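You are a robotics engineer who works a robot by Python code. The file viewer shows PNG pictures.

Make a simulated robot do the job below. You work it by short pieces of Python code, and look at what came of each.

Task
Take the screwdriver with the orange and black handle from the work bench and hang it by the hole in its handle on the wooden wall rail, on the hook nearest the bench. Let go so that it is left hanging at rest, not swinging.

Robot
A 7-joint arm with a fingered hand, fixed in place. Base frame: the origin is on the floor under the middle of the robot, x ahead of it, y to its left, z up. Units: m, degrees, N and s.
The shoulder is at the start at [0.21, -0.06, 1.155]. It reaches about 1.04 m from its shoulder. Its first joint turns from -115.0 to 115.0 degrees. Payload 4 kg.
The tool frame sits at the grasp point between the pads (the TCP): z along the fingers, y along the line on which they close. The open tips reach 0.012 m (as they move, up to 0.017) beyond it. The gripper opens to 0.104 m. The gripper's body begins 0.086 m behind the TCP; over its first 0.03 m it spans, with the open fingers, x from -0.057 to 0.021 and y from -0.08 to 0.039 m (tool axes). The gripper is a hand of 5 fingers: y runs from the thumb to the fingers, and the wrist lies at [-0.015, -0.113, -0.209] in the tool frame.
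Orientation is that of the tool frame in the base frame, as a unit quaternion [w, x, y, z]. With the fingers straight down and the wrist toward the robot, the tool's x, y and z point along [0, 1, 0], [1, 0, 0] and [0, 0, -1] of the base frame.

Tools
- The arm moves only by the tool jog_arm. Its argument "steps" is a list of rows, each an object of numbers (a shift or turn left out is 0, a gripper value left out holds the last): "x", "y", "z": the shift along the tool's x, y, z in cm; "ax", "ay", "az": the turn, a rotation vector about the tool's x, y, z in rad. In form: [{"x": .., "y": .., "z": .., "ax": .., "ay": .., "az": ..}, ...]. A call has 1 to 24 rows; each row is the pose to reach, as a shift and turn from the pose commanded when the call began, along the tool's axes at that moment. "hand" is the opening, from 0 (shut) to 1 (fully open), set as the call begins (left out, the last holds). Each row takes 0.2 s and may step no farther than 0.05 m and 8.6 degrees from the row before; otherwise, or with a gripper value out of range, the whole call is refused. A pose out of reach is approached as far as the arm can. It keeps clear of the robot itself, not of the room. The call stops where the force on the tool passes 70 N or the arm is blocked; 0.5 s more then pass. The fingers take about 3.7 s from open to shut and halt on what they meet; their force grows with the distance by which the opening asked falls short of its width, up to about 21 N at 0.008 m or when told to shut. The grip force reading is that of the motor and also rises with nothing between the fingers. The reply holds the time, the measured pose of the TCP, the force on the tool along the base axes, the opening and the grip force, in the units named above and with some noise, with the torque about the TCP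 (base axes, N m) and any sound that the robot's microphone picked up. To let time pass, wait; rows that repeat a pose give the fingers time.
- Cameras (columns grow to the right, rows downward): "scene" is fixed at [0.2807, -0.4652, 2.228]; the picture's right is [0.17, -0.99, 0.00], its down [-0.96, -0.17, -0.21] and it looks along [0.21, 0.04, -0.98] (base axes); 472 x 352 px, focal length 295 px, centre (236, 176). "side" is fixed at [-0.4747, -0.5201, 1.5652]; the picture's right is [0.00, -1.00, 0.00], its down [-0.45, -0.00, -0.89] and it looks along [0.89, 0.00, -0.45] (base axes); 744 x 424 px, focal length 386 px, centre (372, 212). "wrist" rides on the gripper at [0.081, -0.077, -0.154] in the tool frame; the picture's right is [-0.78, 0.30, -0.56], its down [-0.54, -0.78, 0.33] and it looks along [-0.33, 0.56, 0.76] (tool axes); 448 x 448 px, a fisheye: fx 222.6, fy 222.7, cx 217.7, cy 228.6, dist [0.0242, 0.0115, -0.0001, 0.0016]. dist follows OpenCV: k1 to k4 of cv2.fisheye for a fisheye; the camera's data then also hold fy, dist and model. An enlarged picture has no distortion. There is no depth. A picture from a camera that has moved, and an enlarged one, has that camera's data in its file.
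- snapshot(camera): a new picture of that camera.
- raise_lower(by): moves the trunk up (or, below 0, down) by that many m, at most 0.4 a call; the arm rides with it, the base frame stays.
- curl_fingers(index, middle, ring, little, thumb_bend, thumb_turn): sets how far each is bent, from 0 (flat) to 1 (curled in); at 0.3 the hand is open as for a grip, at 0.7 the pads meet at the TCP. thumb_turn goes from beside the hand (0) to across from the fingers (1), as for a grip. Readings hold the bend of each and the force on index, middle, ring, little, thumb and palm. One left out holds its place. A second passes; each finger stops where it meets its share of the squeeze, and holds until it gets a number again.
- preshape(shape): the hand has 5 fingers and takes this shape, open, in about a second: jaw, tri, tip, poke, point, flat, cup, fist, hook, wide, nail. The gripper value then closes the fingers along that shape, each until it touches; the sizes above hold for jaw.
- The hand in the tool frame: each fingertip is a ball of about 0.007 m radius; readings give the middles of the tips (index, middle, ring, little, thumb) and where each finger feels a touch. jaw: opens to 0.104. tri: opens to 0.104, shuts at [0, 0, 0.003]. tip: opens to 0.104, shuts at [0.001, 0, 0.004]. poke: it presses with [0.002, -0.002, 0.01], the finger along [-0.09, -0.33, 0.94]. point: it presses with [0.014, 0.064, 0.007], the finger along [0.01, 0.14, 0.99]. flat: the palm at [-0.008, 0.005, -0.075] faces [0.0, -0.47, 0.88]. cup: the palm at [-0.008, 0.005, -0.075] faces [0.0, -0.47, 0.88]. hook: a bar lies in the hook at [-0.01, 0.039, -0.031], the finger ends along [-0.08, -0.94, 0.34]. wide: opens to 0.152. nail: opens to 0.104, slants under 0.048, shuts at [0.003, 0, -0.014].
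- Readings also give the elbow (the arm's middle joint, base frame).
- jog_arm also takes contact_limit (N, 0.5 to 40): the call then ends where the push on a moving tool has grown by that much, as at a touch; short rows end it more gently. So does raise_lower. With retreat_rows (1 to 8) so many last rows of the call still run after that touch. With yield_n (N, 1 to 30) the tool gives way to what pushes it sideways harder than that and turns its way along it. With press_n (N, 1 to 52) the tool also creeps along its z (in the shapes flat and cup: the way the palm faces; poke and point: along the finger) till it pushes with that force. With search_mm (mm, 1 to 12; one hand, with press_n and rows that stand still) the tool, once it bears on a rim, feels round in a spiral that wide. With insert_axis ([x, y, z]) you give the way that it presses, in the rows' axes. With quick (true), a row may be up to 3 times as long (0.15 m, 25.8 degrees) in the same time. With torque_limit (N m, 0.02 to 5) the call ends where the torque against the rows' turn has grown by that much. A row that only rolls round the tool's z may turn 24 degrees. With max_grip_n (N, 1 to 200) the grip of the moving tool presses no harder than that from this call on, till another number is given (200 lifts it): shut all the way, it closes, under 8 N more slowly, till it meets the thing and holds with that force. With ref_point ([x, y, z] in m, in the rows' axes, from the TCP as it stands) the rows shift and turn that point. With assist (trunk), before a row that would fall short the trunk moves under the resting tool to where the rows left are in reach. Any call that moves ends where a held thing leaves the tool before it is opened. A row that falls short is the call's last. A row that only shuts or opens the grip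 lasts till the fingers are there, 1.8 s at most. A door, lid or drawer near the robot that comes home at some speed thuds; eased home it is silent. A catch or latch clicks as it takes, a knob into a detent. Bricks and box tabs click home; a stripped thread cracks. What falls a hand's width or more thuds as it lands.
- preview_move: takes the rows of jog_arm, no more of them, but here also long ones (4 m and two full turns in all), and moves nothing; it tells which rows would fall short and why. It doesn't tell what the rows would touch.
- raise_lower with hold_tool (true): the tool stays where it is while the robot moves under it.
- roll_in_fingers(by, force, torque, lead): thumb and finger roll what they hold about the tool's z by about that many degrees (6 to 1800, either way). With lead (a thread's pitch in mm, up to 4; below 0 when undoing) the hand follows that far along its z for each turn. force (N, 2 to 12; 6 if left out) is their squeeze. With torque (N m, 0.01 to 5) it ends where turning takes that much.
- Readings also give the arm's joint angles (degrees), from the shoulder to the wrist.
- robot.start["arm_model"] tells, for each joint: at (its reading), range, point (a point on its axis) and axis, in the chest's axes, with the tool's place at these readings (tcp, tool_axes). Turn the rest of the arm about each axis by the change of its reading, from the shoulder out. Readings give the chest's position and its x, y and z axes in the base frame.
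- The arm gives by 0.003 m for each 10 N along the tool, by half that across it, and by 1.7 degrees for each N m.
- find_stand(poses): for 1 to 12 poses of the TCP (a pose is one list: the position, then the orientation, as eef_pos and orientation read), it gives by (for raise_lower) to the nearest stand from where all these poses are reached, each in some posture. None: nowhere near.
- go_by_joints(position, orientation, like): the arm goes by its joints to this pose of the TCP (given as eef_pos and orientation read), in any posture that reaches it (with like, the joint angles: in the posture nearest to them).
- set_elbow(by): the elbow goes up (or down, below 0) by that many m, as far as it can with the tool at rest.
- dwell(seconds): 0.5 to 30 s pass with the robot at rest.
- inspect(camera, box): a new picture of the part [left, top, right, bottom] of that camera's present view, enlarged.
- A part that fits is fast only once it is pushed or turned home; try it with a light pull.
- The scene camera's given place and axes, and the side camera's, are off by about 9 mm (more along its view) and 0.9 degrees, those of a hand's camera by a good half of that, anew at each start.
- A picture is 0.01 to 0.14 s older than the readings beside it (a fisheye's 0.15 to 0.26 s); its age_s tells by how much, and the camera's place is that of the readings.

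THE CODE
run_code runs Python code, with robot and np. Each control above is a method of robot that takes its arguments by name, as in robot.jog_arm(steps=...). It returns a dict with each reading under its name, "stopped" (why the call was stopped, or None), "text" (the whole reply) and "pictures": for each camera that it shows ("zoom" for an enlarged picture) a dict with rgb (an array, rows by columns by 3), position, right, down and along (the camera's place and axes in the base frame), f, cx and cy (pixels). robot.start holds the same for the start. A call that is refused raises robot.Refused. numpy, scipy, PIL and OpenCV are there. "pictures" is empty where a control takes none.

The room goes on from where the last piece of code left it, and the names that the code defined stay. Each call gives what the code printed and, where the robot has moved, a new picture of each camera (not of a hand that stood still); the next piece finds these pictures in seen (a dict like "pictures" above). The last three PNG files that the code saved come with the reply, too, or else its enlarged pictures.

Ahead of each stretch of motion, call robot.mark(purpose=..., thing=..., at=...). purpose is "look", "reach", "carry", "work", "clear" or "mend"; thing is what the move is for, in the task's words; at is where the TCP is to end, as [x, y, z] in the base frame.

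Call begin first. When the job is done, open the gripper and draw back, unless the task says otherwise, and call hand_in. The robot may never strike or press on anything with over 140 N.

Request:
begin()

```text
The code runs in /workdir/runs/start0.
clock: 0.0
eef_pos: [0.9228, -0.0628, 1.295]
orientation: [-0.001, 0.708, 0.706, 0.0]
contact_force: [-0.7, 0.2, 0.1]
ft_torque: [0.01, 0.0, 0.02]
width: 0.1036
grasp_force: 0.1
shape: jaw
bend: [0.3, 0.3, 0.3, 0.3, 0.3, 0.97]
finger forces: [0.1, 0.0, 0.1, 0.0, 0.0, 0.0]
fingertips: [[0.0057, 0.0584, 0.0027], [-0.0107, 0.0592, 0.0036], [-0.0278, 0.0595, -0.0006], [-0.0429, 0.0568, -0.0198], [-0.0001, -0.0593, 0.0014]]
joint angles: [15.1, 27.1, 21.2, 72.1, -13.9, 45.8, 7.2]
elbow: [0.4296, -0.1084, 1.5147]
trunk travel left (down, up): [-0.69, 0.22]
chest position: [0.2119, -0.0012, 1.1548]
chest axes: [[1.0, 0.0, -0.001], [0.0, 1.0, 0.0003], [0.001, -0.0003, 1.0]]
at 0 s; pictures: scene, wrist, side
```

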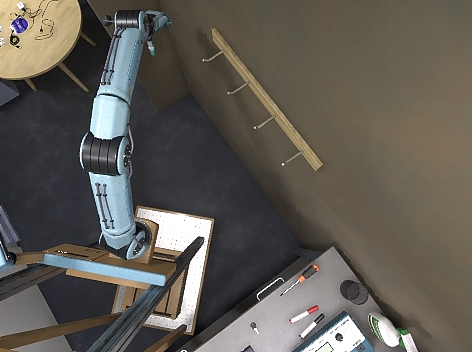

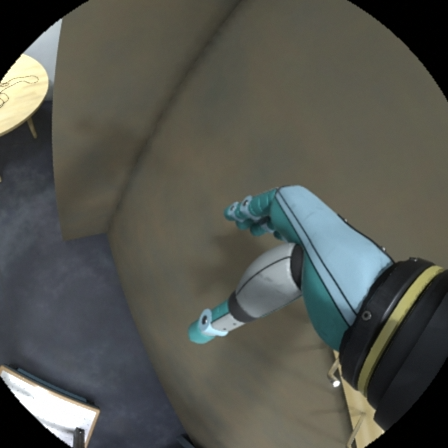

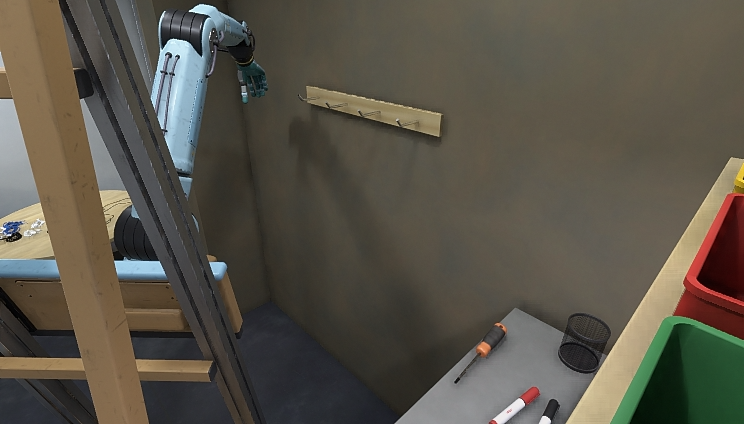

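```python
from PIL import Image
import json
print({k:(v if k!='pictures' else None) for k,v in robot.start.items()})
def save(p,name,scale=1):
    im=Image.fromarray(p['rgb'])
    if scale!=1: im=im.resize((int(im.width*scale),int(im.height*scale)),Image.LANCZOS)
    im.save(name)
def cam(p): return {k:v for k,v in p.items() if k!='rgb'}
Z={}
Z['sd_scene']=robot.inspect(camera='scene',box=[270,250,330,305])['pictures']['zoom']
Z['sd_side']=robot.inspect(camera='side',box=[440,312,520,392])['pictures']['zoom']
for k in Z: print(k,cam(Z[k]),Z[k]['rgb'].shape); save(Z[k],k+'.png',2)
```

```text
{'stopped': None, 'text': 'clock: 0.0\neef_pos: [0.9228, -0.0628, 1.295]\norientation: [-0.001, 0.708, 0.706, 0.0]\ncontact_force: [-0.7, 0.2, 0.1]\nft_torque: [0.01, 0.0, 0.02]\nwidth: 0.1036\ngrasp_force: 0.1\nshape: jaw\nbend: [0.3, 0.3, 0.3, 0.3, 0.3, 0.97]\nfinger forces: [0.1, 0.0, 0.1, 0.0, 0.0, 0.0]\nfingertips: [[0.0057, 0.0584, 0.0027], [-0.0107, 0.0592, 0.0036], [-0.0278, 0.0595, -0.0006], [-0.0429, 0.0568, -0.0198], [-0.0001, -0.0593, 0.0014]]\njoint angles: [15.1, 27.1, 21.2, 72.1, -13.9, 45.8, 7.2]\nelbow: [0.4296, -0.1084, 1.5147]\ntrunk travel left (down, up): [-0.69, 0.22]\nchest position: [0.2119, -0.0012, 1.1548]\nchest axes: [[1.0, 0.0, -0.001], [0.0, 1.0, 0.0003], [0.001, -0.0003, 1.0]]', 'clock': 0.0, 'eef_pos': [0.9228, -0.0628, 1.295], 'orientation': [-0.001, 0.708, 0.706, 0.0], 'contact_force': [-0.7, 0.2, 0.1], 'ft_torque': [0.01, 0.0, 0.02], 'width': 0.1036, 'grasp_force': 0.1, 'shape': 'jaw', 'bend': [0.3, 0.3, 0.3, 0.3, 0.3, 0.97], 'finger forces': [0.1, 0.0, 0.1, 0.0, 0.0, 0.0], 'fingertips': [[0.0057, 0.0584, 0.0027], [-0.0107, 0.0592, 0.0036], [-0.0278, 0.0595, -0.0006], [-0.0429, 0.0568, -0.0198], [-0.0001, -0.0593, 0.0014]], 'joint angles': [15.1, 27.1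, 21.2, 72.1, -13.9, 45.8, 7.2], 'elbow': [0.4296, -0.1084, 1.5147], 'trunk travel left (down, up)': [-0.69, 0.22], 'chest position': [0.2119, -0.0012, 1.1548], 'chest axes': [[1.0, 0.0, -0.001], [0.0, 1.0, 0.0003], [0.001, -0.0003, 1.0]], 'pictures': None, 'arm_model': {'at': [15.06, 27.08, 21.18, 72.06, -13.87, 45.75, 7.18], 'range': [[-112.0, 112.0], [-18.0, 155.0], [-147.0, 147.0], [2.0, 147.0], [-164.0, 164.0], [-115.0, 115.0], [-172.0, 172.0]], 'point': [[-0.001, -0.0597, -0.0994], [-0.0011, -0.0596, 0.0006], [0.0547, -0.0747, 0.1139], [0.2207, -0.1043, 0.3614], [0.3452, -0.0996, 0.3851], [0.5977, -0.0766, 0.3522], [0.6399, -0.0765, 0.2963]], 'axis': [[0.001, -0.0003, -1.0], [0.2598, 0.9657, 0.0], [0.4387, -0.118, 0.8909], [-0.0685, 0.9841, 0.1641], [0.9876, 0.0902, -0.1286], [-0.1004, 0.9921, -0.0752], [0.6025, 0.0005, -0.7981]], 'slides': [False, False, False, False, False, False, False], 'tcp': [0.7114, -0.0615, 0.143], 'tool_axes': [[-0.0007, 1.0, 0.0001], [1.0, 0.0007, 0.0009], [0.0009, 0.0001, -1.0]]}}
sd_scene {'position': array([ 0.2807, -0.4652,  2.228 ]), 'right': array([ 0.1718, -0.9851,  0.    ]), 'down': array([-0.9632, -0.168 , -0.2097]), 'along': array([ 0.2066,  0.036 , -0.9778]), 'f': 1889.1, 'cx': -173.6, 'cy': -473.6, 'age_s': 0.05} (352, 472, 3)
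sd_side {'position': array([-0.4747, -0.5201,  1.5652]), 'right': array([ 0.0036, -1.    ,  0.    ]), 'down': array([-0.4546, -0.0016, -0.8907]), 'along': array([ 0.8907,  0.0032, -0.4546]), 'f': 2047.0, 'cx': -200.4, 'cy': -530.0, 'age_s': 0.062} (424, 744, 3)
at 0 s; pictures: sd_scene.png, sd_side.png
```

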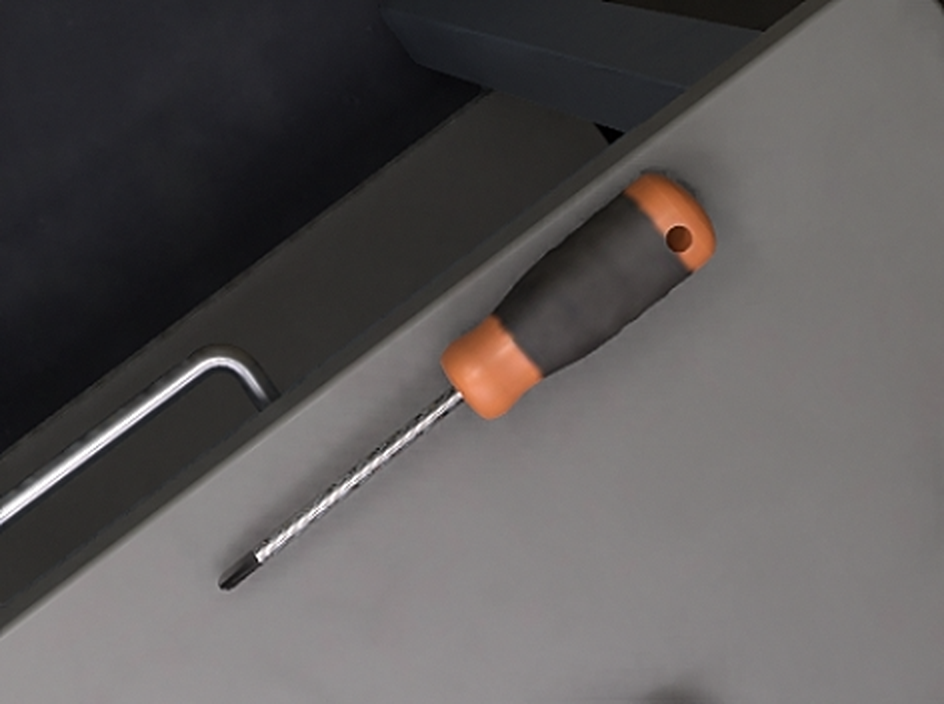

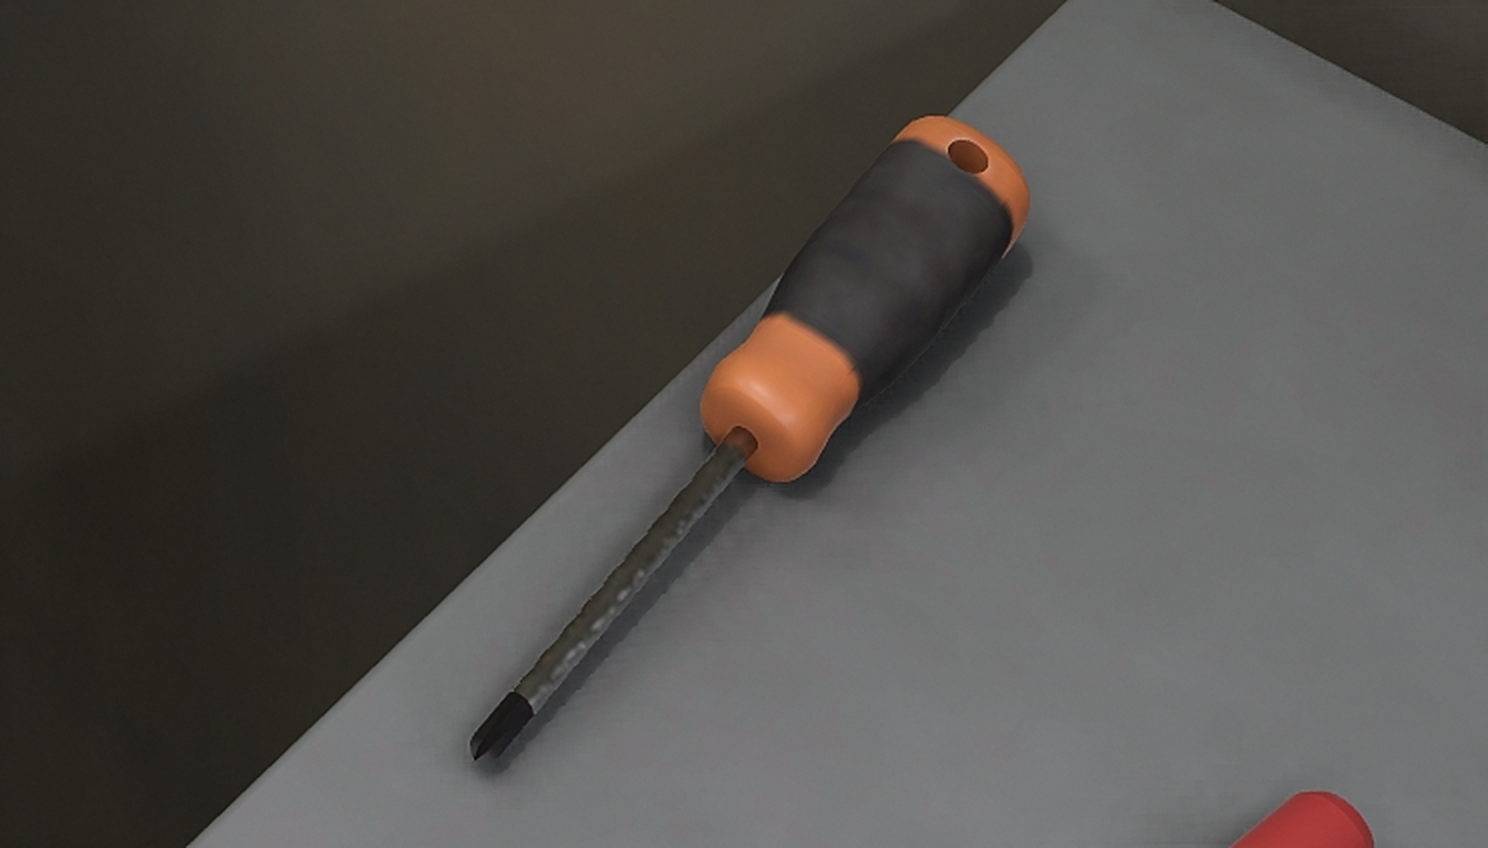

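```python
Z['hk_scene']=robot.inspect(camera='scene',box=[272,135,330,178])['pictures']['zoom']
Z['hk_side']=robot.inspect(camera='side',box=[385,103,450,143])['pictures']['zoom']
Z['rail_side']=robot.inspect(camera='side',box=[290,75,450,145])['pictures']['zoom']
for k in ['hk_scene','hk_side','rail_side']: print(k,cam(Z[k]),Z[k]['rgb'].shape); save(Z[k],k+'.png',2)
```

```text
hk_scene {'position': array([ 0.2807, -0.4652,  2.228 ]), 'right': array([ 0.1718, -0.9851,  0.    ]), 'down': array([-0.9632, -0.168 , -0.2097]), 'along': array([ 0.2066,  0.036 , -0.9778]), 'f': 2402.1, 'cx': -293.0, 'cy': 334.7, 'age_s': 0.05} (352, 472, 3)
hk_side {'position': array([-0.4747, -0.5201,  1.5652]), 'right': array([ 0.0036, -1.    ,  0.    ]), 'down': array([-0.4546, -0.0016, -0.8907]), 'along': array([ 0.8907,  0.0032, -0.4546]), 'f': 4094.1, 'cx': -110.3, 'cy': 1155.4, 'age_s': 0.062} (424, 744, 3)
rail_side {'position': array([-0.4747, -0.5201,  1.5652]), 'right': array([ 0.0036, -1.    ,  0.    ]), 'down': array([-0.4546, -0.0016, -0.8907]), 'along': array([ 0.8907,  0.0032, -0.4546]), 'f': 1796.0, 'cx': 381.3, 'cy': 686.3, 'age_s': 0.062} (424, 744, 3)
at 0 s; pictures: hk_scene.png, hk_side.png, rail_side.png
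```

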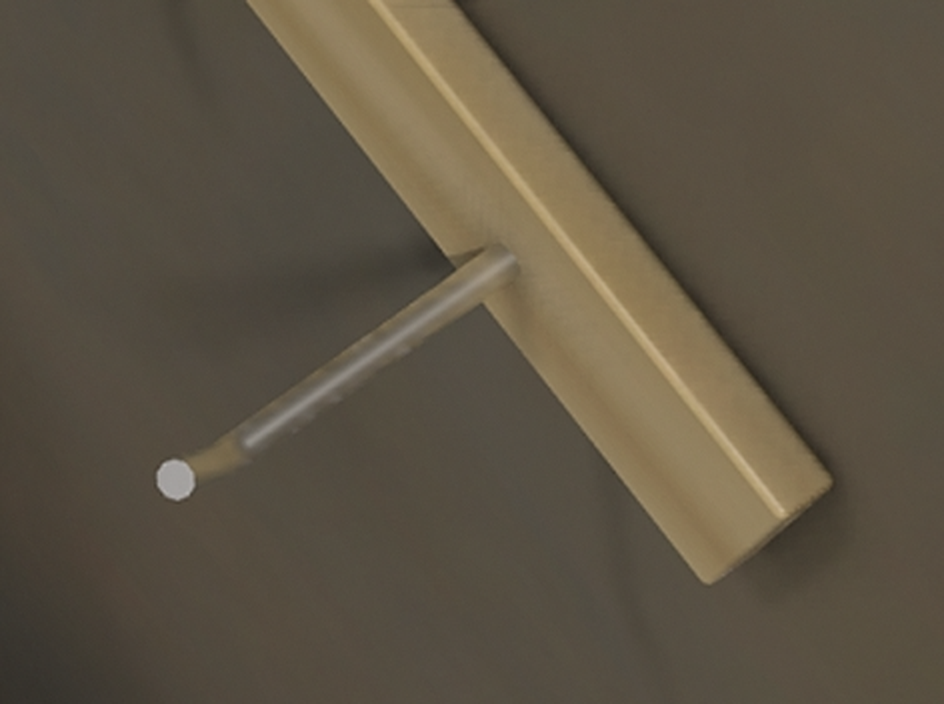

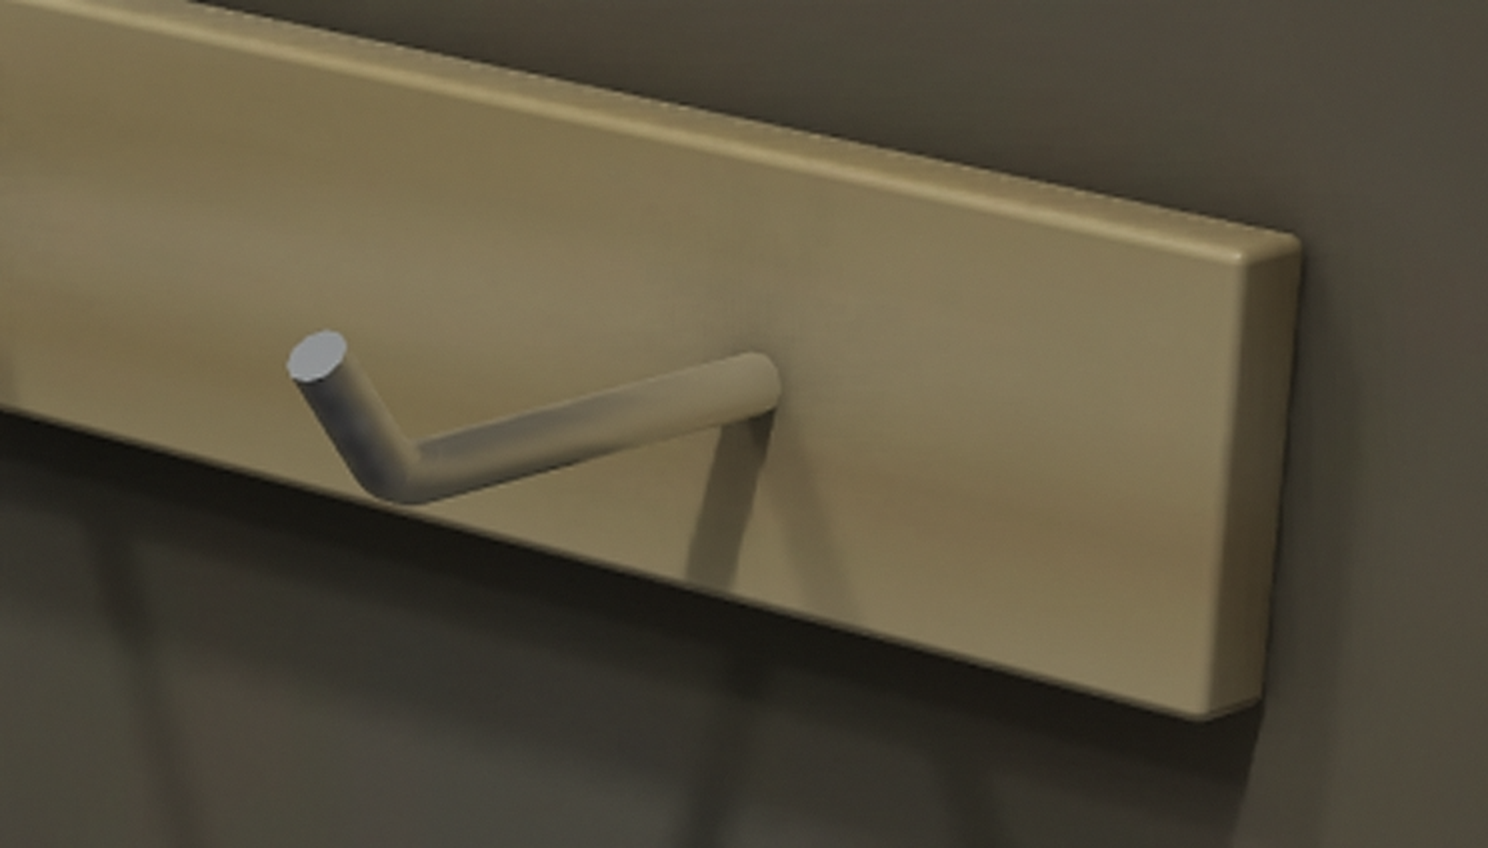

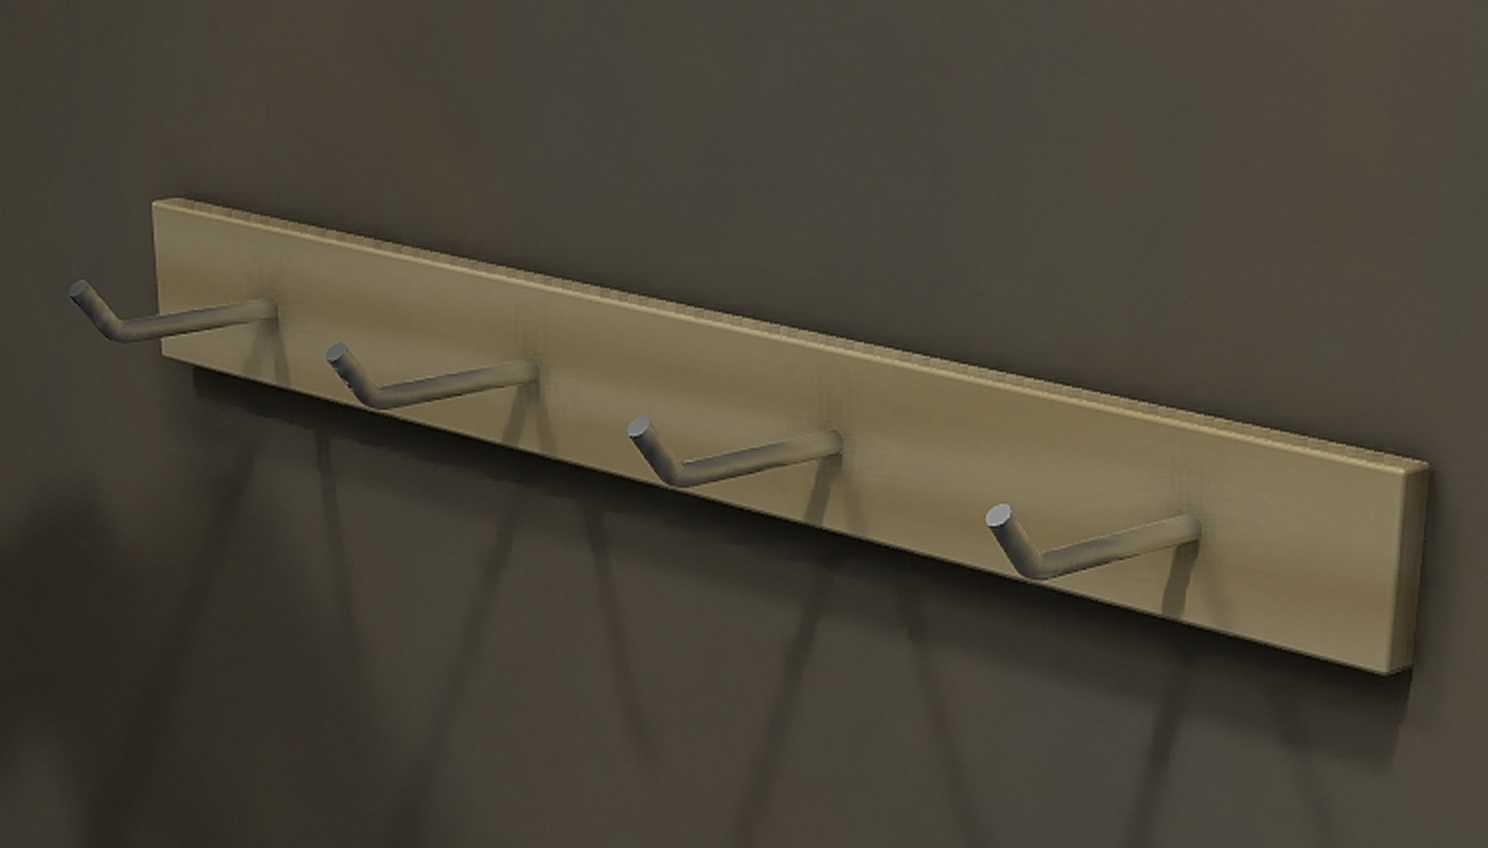

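```python
np.set_printoptions(precision=4,suppress=True,linewidth=160)
def ray(p,u,v,s=1):
    u=u/s; v=v/s
    d=np.array(p['along'])+np.array(p['right'])*(u-p['cx'])/p['f']+np.array(p['down'])*(v-p['cy'])/p['f']
    return np.array(p['position'],float),d/np.linalg.norm(d)
def tri(rs):
    A=np.zeros((3,3));b=np.zeros(3)
    for o,d in rs:
        M=np.eye(3)-np.outer(d,d);A+=M;b+=M@o
    x=np.linalg.solve(A,b)
    return x,[round(float(np.linalg.norm(np.cross(x-o,d)))*1000,1) for o,d in rs]
def proj(p,X,s=1):
    d=np.array(X)-p['position']
    z=d@p['along']
    return np.array([p['cx']+p['f']*(d@p['right'])/z,p['cy']+p['f']*(d@p['down'])/z])*s
P={}
for n,k,a,b in [('hole','sd',(679,238),(968,156)),('tip','sd',(222,586),(476,757)),('neck','sd',(459,394),(742,440)),('blk','sd',(258,557),(524,700)),
  ('hk_tip','hk',(175.5,479),(317,356)),('hk_bend','hk',(240,450),(405,474)),('hk_base','hk',(503,259),(762,381)),('corner_ft','hk',(782,516),(1240,259)),('corner_fb','hk',(708,583),(1205,718)),('corner_bt','hk',(831,483),(1299,237))]:
    P[n],e=tri([ray(Z[k+'_scene'],*a,2),ray(Z[k+'_side'],*b,2)]); print(n,P[n],e)
print(np.linalg.norm(P['hole']-Z['sd_scene']['position']),np.linalg.norm(P['hole']-Z['sd_side']['position']))
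for k,n,px in [('sd_scene','hole',27),('sd_side','hole',40),('hk_scene','hk_tip',39),('hk_side','hk_tip',62)]:
    print(k,px/2/Z[k]['f']*((P[n]-Z[k]['position'])@Z[k]['along']))
```

```text
hole [ 0.2189 -0.8246  0.9062] [0.6, 0.6]
tip [ 0.0802 -0.6922  0.8815] [1.8, 1.8]
neck [ 0.1552 -0.7618  0.887 ] [1.4, 1.4]
blk [ 0.0917 -0.703   0.8838] [1.1, 1.1]
hk_tip [ 0.5354 -0.5772  1.3201] [5.7, 5.7]
hk_bend [ 0.5485 -0.5903  1.3021] [4.9, 4.9]
hk_base [ 0.5969 -0.6386  1.3017] [6.5, 6.5]
corner_ft [ 0.5452 -0.692   1.3295] [5.4, 5.4]
corner_fb [ 0.5458 -0.6927  1.2713] [5.1, 5.1]
corner_bt [ 0.5531 -0.7005  1.3303] [5.5, 5.5]
1.371140457732101 1.0039970806949574
sd_scene 0.00905216815272823
sd_side 0.008953241970311117
hk_scene 0.007600914938265509
hk_side 0.007654525433080895
at 0 s; pictures: none, as the robot has not moved
```

```python
Z['h_scene']=robot.inspect(camera='scene',box=[296,259,326,285])['pictures']['zoom']
Z['h_side']=robot.inspect(camera='side',box=[470,318,514,362])['pictures']['zoom']
Z['bench']=robot.inspect(camera='scene',box=[180,220,420,352])['pictures']['zoom']
for k in ['h_scene','h_side','bench']: print(k,cam(Z[k]),Z[k]['rgb'].shape); save(Z[k],k+'.png',2)
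```

```text
h_scene {'position': array([ 0.2807, -0.4652,  2.228 ]), 'right': array([ 0.1718, -0.9851,  0.    ]), 'down': array([-0.9632, -0.168 , -0.2097]), 'along': array([ 0.2066,  0.036 , -0.9778]), 'f': 3996.2, 'cx': -779.4, 'cy': -1123.7, 'age_s': 0.05} (352, 472, 3)
h_side {'position': array([-0.4747, -0.5201,  1.5652]), 'right': array([ 0.0036, -1.    ,  0.    ]), 'down': array([-0.4546, -0.0016, -0.8907]), 'along': array([ 0.8907,  0.0032, -0.4546]), 'f': 3721.9, 'cx': -784.4, 'cy': -1021.5, 'age_s': 0.062} (424, 744, 3)
bench {'position': array([ 0.2807, -0.4652,  2.228 ]), 'right': array([ 0.1718, -0.9851,  0.    ]), 'down': array([-0.9632, -0.168 , -0.2097]), 'along': array([ 0.2066,  0.036 , -0.9778]), 'f': 580.5, 'cx': 110.1, 'cy': 5.9, 'age_s': 0.05} (352, 472, 3)
at 0 s; pictures: h_scene.png, h_side.png, bench.png
```

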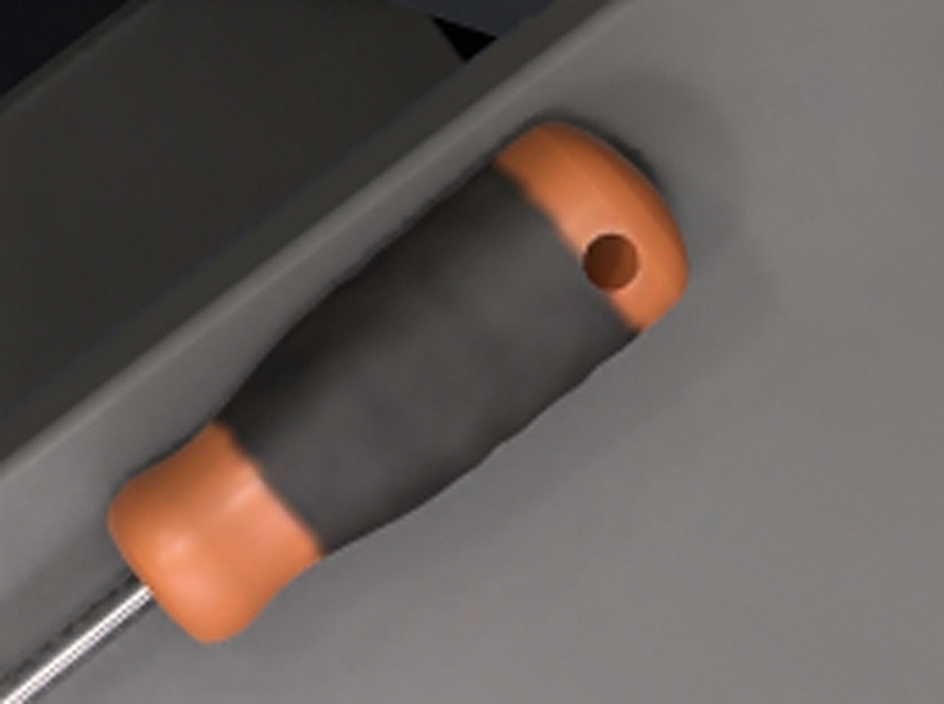

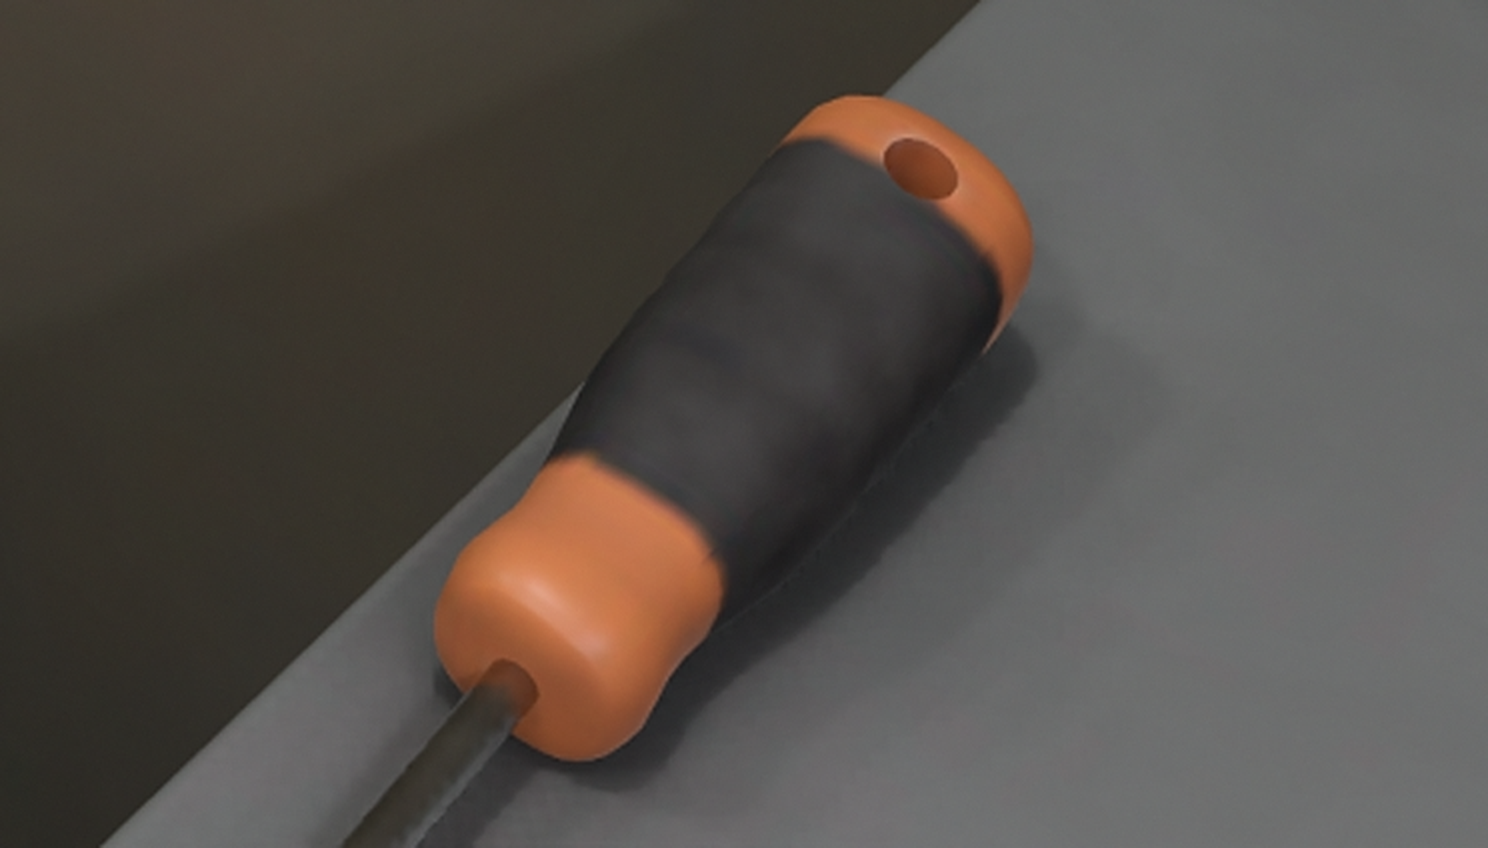

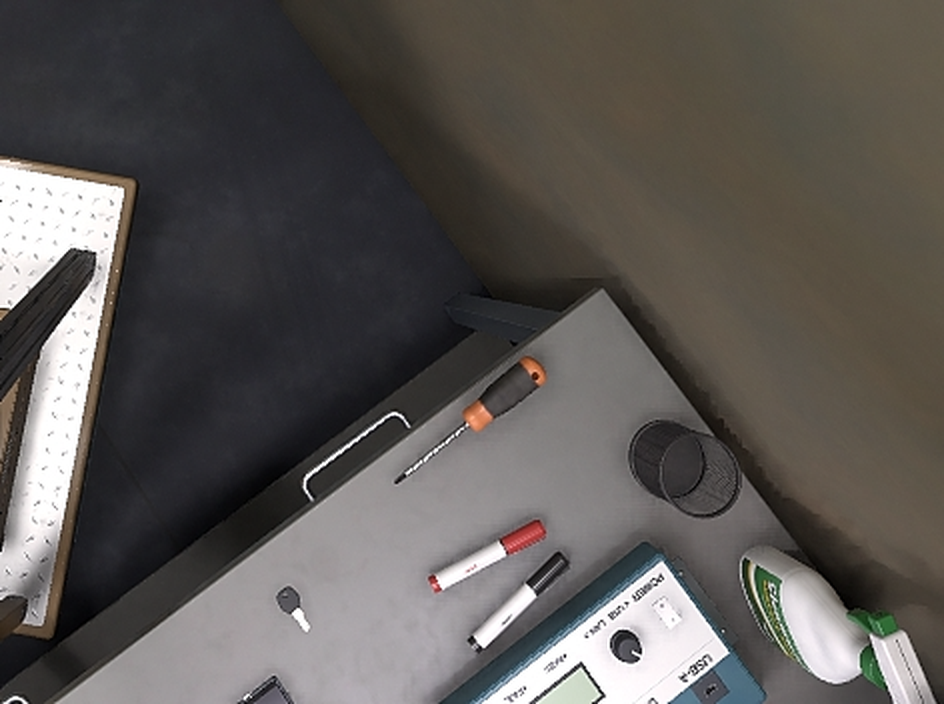

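```python
from scipy.spatial.transform import Rotation as Ro, Slerp
from PIL import ImageDraw
def Rq(q): return Ro.from_quat([q[1],q[2],q[3],q[0]]).as_matrix()
def qR(R):
    q=Ro.from_matrix(R).as_quat(); return [float(q[3]),float(q[0]),float(q[1]),float(q[2])]
r0=robot.start
def pose(r): return np.array(r['eef_pos']),Rq(r['orientation'])
def overlay(p,pts,name,s=2,col='red'):
    im=Image.fromarray(p['rgb']); im=im.resize((im.width*s,im.height*s),Image.LANCZOS); d=ImageDraw.Draw(im)
    for X in pts:
        u,v=proj(p,X,s); d.ellipse([u-3,v-3,u+3,v+3],outline=col)
    im.save(name)
p0,R0=pose(r0)
tips=[p0+R0@np.array(t) for t in r0['fingertips']]
Z['hand_scene']=robot.inspect(camera='scene',box=[120,5,190,65])['pictures']['zoom']
Z['hand_side']=robot.inspect(camera='side',box=[215,45,295,110])['pictures']['zoom']
Z['hand_wrist']=robot.inspect(camera='wrist',box=[160,180,330,350])['pictures']['zoom']
for k in ['hand_scene','hand_side','hand_wrist']: print(k,cam(Z[k])); overlay(Z[k],tips,k+'.png'); print([proj(Z[k],t,2) for t in tips])
```

```text
hand_scene {'position': array([ 0.2807, -0.4652,  2.228 ]), 'right': array([ 0.1718, -0.9851,  0.    ]), 'down': array([-0.9632, -0.168 , -0.2097]), 'along': array([ 0.2066,  0.036 , -0.9778]), 'f': 1731.7, 'cx': 711.2, 'cy': 1003.2, 'age_s': 0.05}
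[array([514.9362, 243.0162]), array([567.8068, 250.953 ]), array([618.7749, 248.9976]), array([651.1512, 219.5026]), array([443.4755, 575.9429])]
hand_side {'position': array([-0.4747, -0.5201,  1.5652]), 'right': array([ 0.0036, -1.    ,  0.    ]), 'down': array([-0.4546, -0.0016, -0.8907]), 'along': array([ 0.8907,  0.0032, -0.4546]), 'f': 2519.4, 'cx': 1135.2, 'cy': 1089.4, 'age_s': 0.062}
[array([649.3281, 692.8339]), array([708.5787, 695.7139]), array([767.3196, 680.4167]), array([809.3754, 611.9913]), array([538.7235, 773.5785])]
hand_wrist {'position': array([0.848 , 0.0193, 1.4509]), 'right': array([ 0.2968, -0.7771,  0.555 ]), 'down': array([-0.777 , -0.5344, -0.3327]), 'along': array([ 0.5551, -0.3325, -0.7625]), 'f': 497.1, 'cx': 145.1, 'cy': 120.2, 'age_s': 0.191}
[array([339.6804, 196.1904]), array([392.8062, 234.65  ]), array([459.5476, 267.4177]), array([566.3872, 286.1167]), array([169.4998, 777.223 ])]
at 0 s; pictures: hand_scene.png, hand_side.png, hand_wrist.png
```

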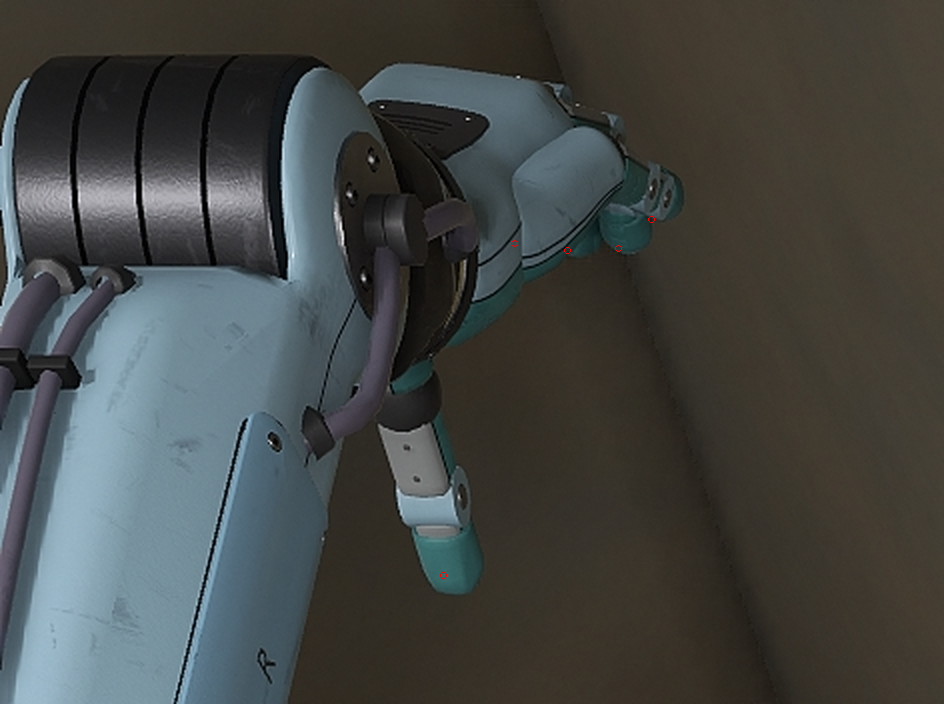

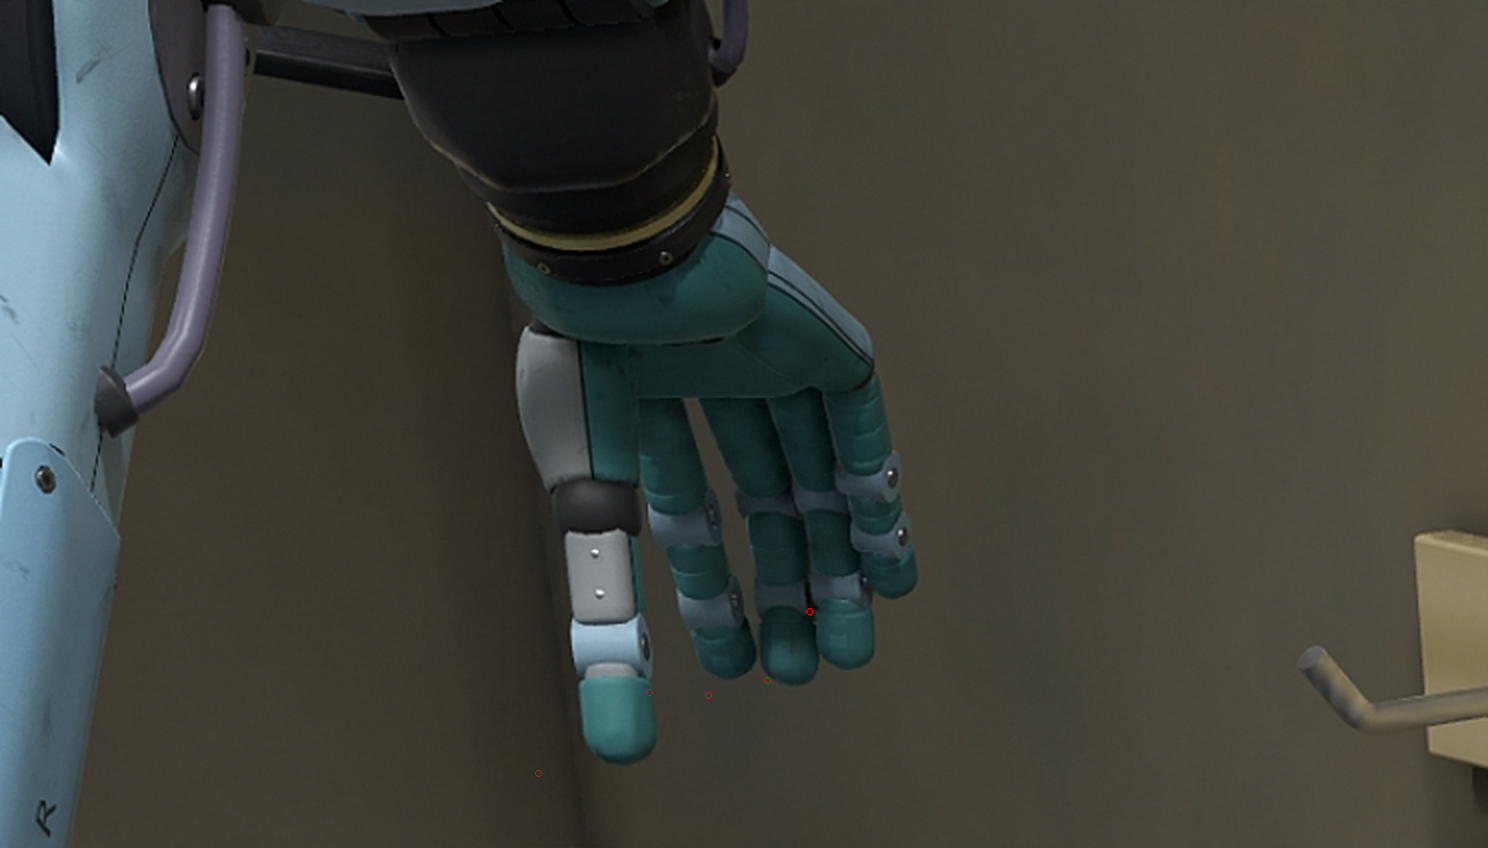

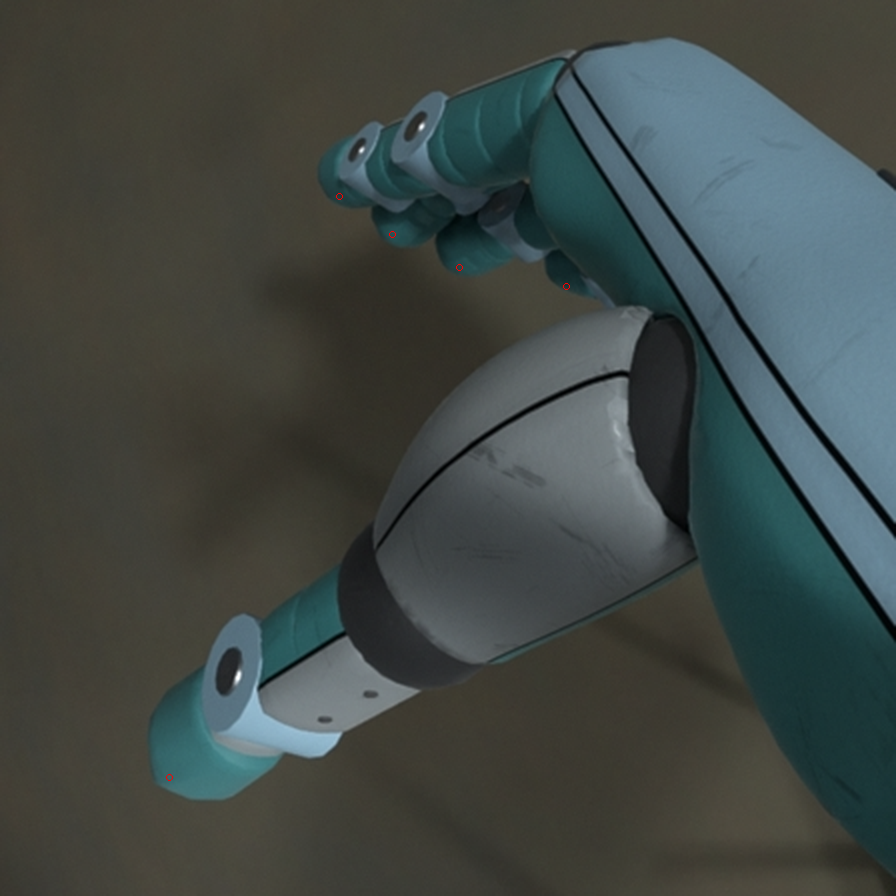

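```python
Z['r1_scene']=robot.inspect(camera='scene',box=[190,22,270,100])['pictures']['zoom']
Z['r_wrist']=robot.inspect(camera='wrist',box=[315,345,395,447])['pictures']['zoom']
Z['r2_scene']=robot.inspect(camera='scene',box=[222,78,290,135])['pictures']['zoom']
for k in ['r1_scene','r_wrist','r2_scene']: print(k,cam(Z[k])); save(Z[k],k+'.png',2)
```

```text
r1_scene {'position': array([ 0.2807, -0.4652,  2.228 ]), 'right': array([ 0.1718, -0.9851,  0.    ]), 'down': array([-0.9632, -0.168 , -0.2097]), 'along': array([ 0.2066,  0.036 , -0.9778]), 'f': 1332.1, 'cx': 263.1, 'cy': 695.0, 'age_s': 0.05}
r_wrist {'position': array([0.848 , 0.0193, 1.4509]), 'right': array([ 0.2968, -0.7771,  0.555 ]), 'down': array([-0.777 , -0.5344, -0.3327]), 'along': array([ 0.5551, -0.3325, -0.7625]), 'f': 274.2, 'cx': -140.3, 'cy': -140.3, 'age_s': 0.191}
r2_scene {'position': array([ 0.2807, -0.4652,  2.228 ]), 'right': array([ 0.1718, -0.9851,  0.    ]), 'down': array([-0.9632, -0.168 , -0.2097]), 'along': array([ 0.2066,  0.036 , -0.9778]), 'f': 1822.8, 'cx': 112.5, 'cy': 605.2, 'age_s': 0.05}
at 0 s; pictures: r1_scene.png, r_wrist.png, r2_scene.png
```

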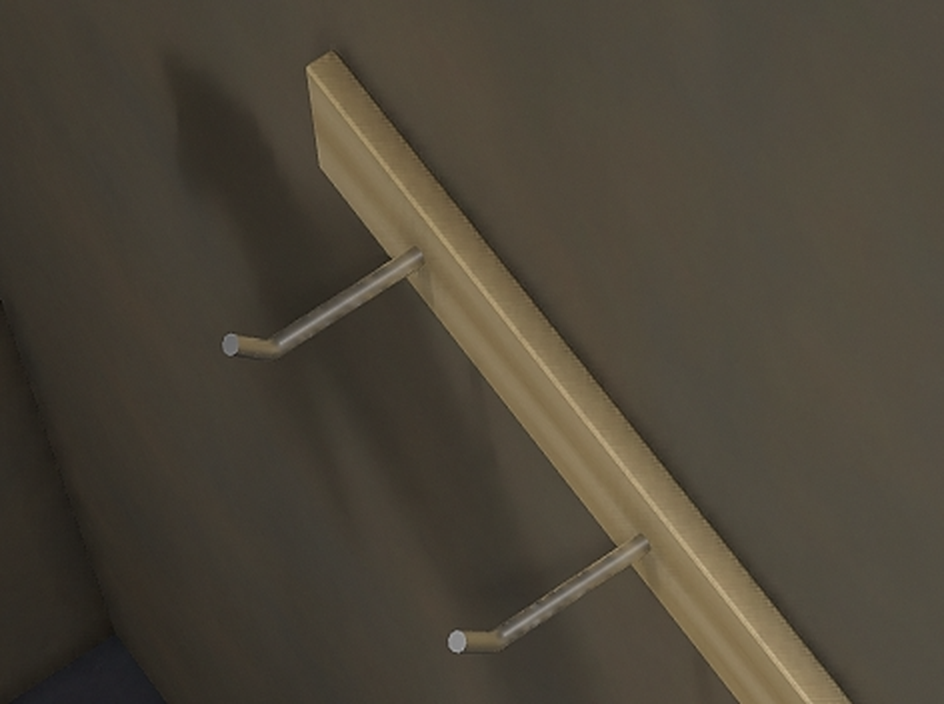

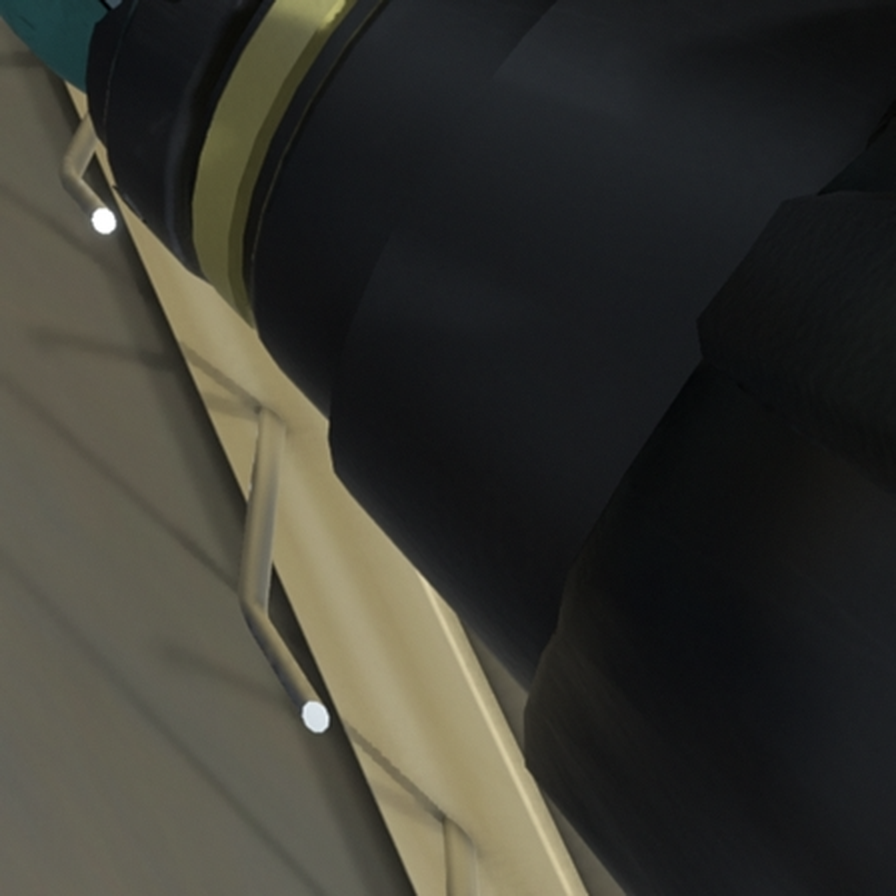

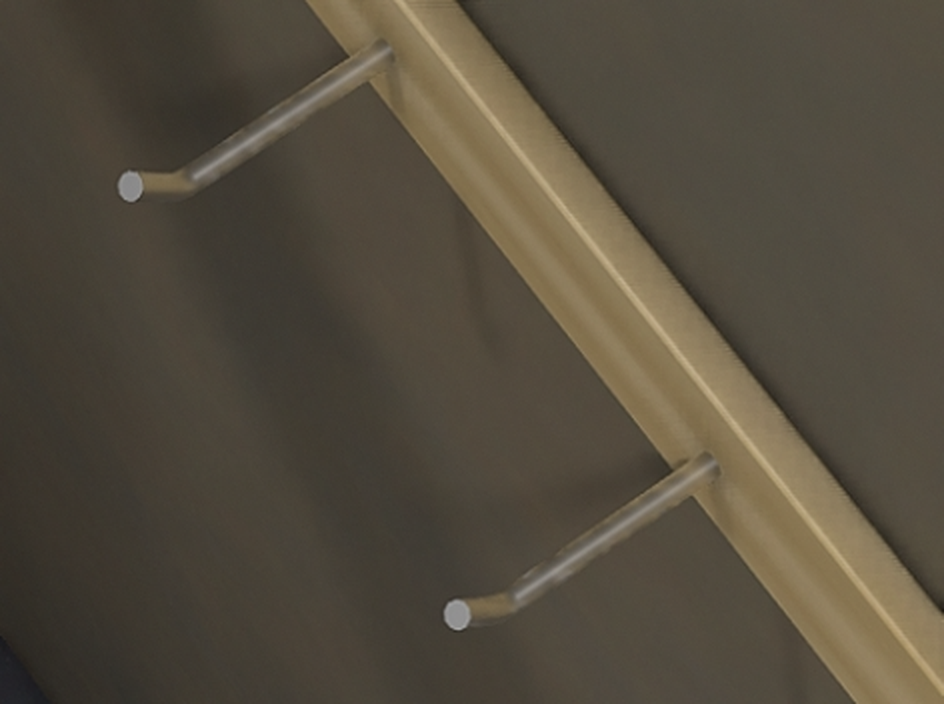

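```python
Z['c_scene']=robot.inspect(camera='scene',box=[280,240,380,335])['pictures']['zoom']
Z['c_side']=robot.inspect(camera='side',box=[430,300,620,424])['pictures']['zoom']
Z['f_wrist']=robot.inspect(camera='wrist',box=[40,190,140,290])['pictures']['zoom']
for k in ['c_scene','c_side','f_wrist']: print(k,cam(Z[k])); save(Z[k],k+'.png',2)
```

```text
c_scene {'position': array([ 0.2807, -0.4652,  2.228 ]), 'right': array([ 0.1718, -0.9851,  0.    ]), 'down': array([-0.9632, -0.168 , -0.2097]), 'along': array([ 0.2066,  0.036 , -0.9778]), 'f': 1093.7, 'cx': -112.3, 'cy': -237.1, 'age_s': 0.05}
c_side {'position': array([-0.4747, -0.5201,  1.5652]), 'right': array([ 0.0036, -1.    ,  0.    ]), 'down': array([-0.4546, -0.0016, -0.8907]), 'along': array([ 0.8907,  0.0032, -0.4546]), 'f': 1320.7, 'cx': -151.2, 'cy': -300.9, 'age_s': 0.062}
f_wrist {'position': array([0.848 , 0.0193, 1.4509]), 'right': array([ 0.2968, -0.7771,  0.555 ]), 'down': array([-0.777 , -0.5344, -0.3327]), 'along': array([ 0.5551, -0.3325, -0.7625]), 'f': 675.6, 'cx': 693.0, 'cy': 178.1, 'age_s': 0.191}
at 0 s; pictures: c_scene.png, c_side.png, f_wrist.png
```

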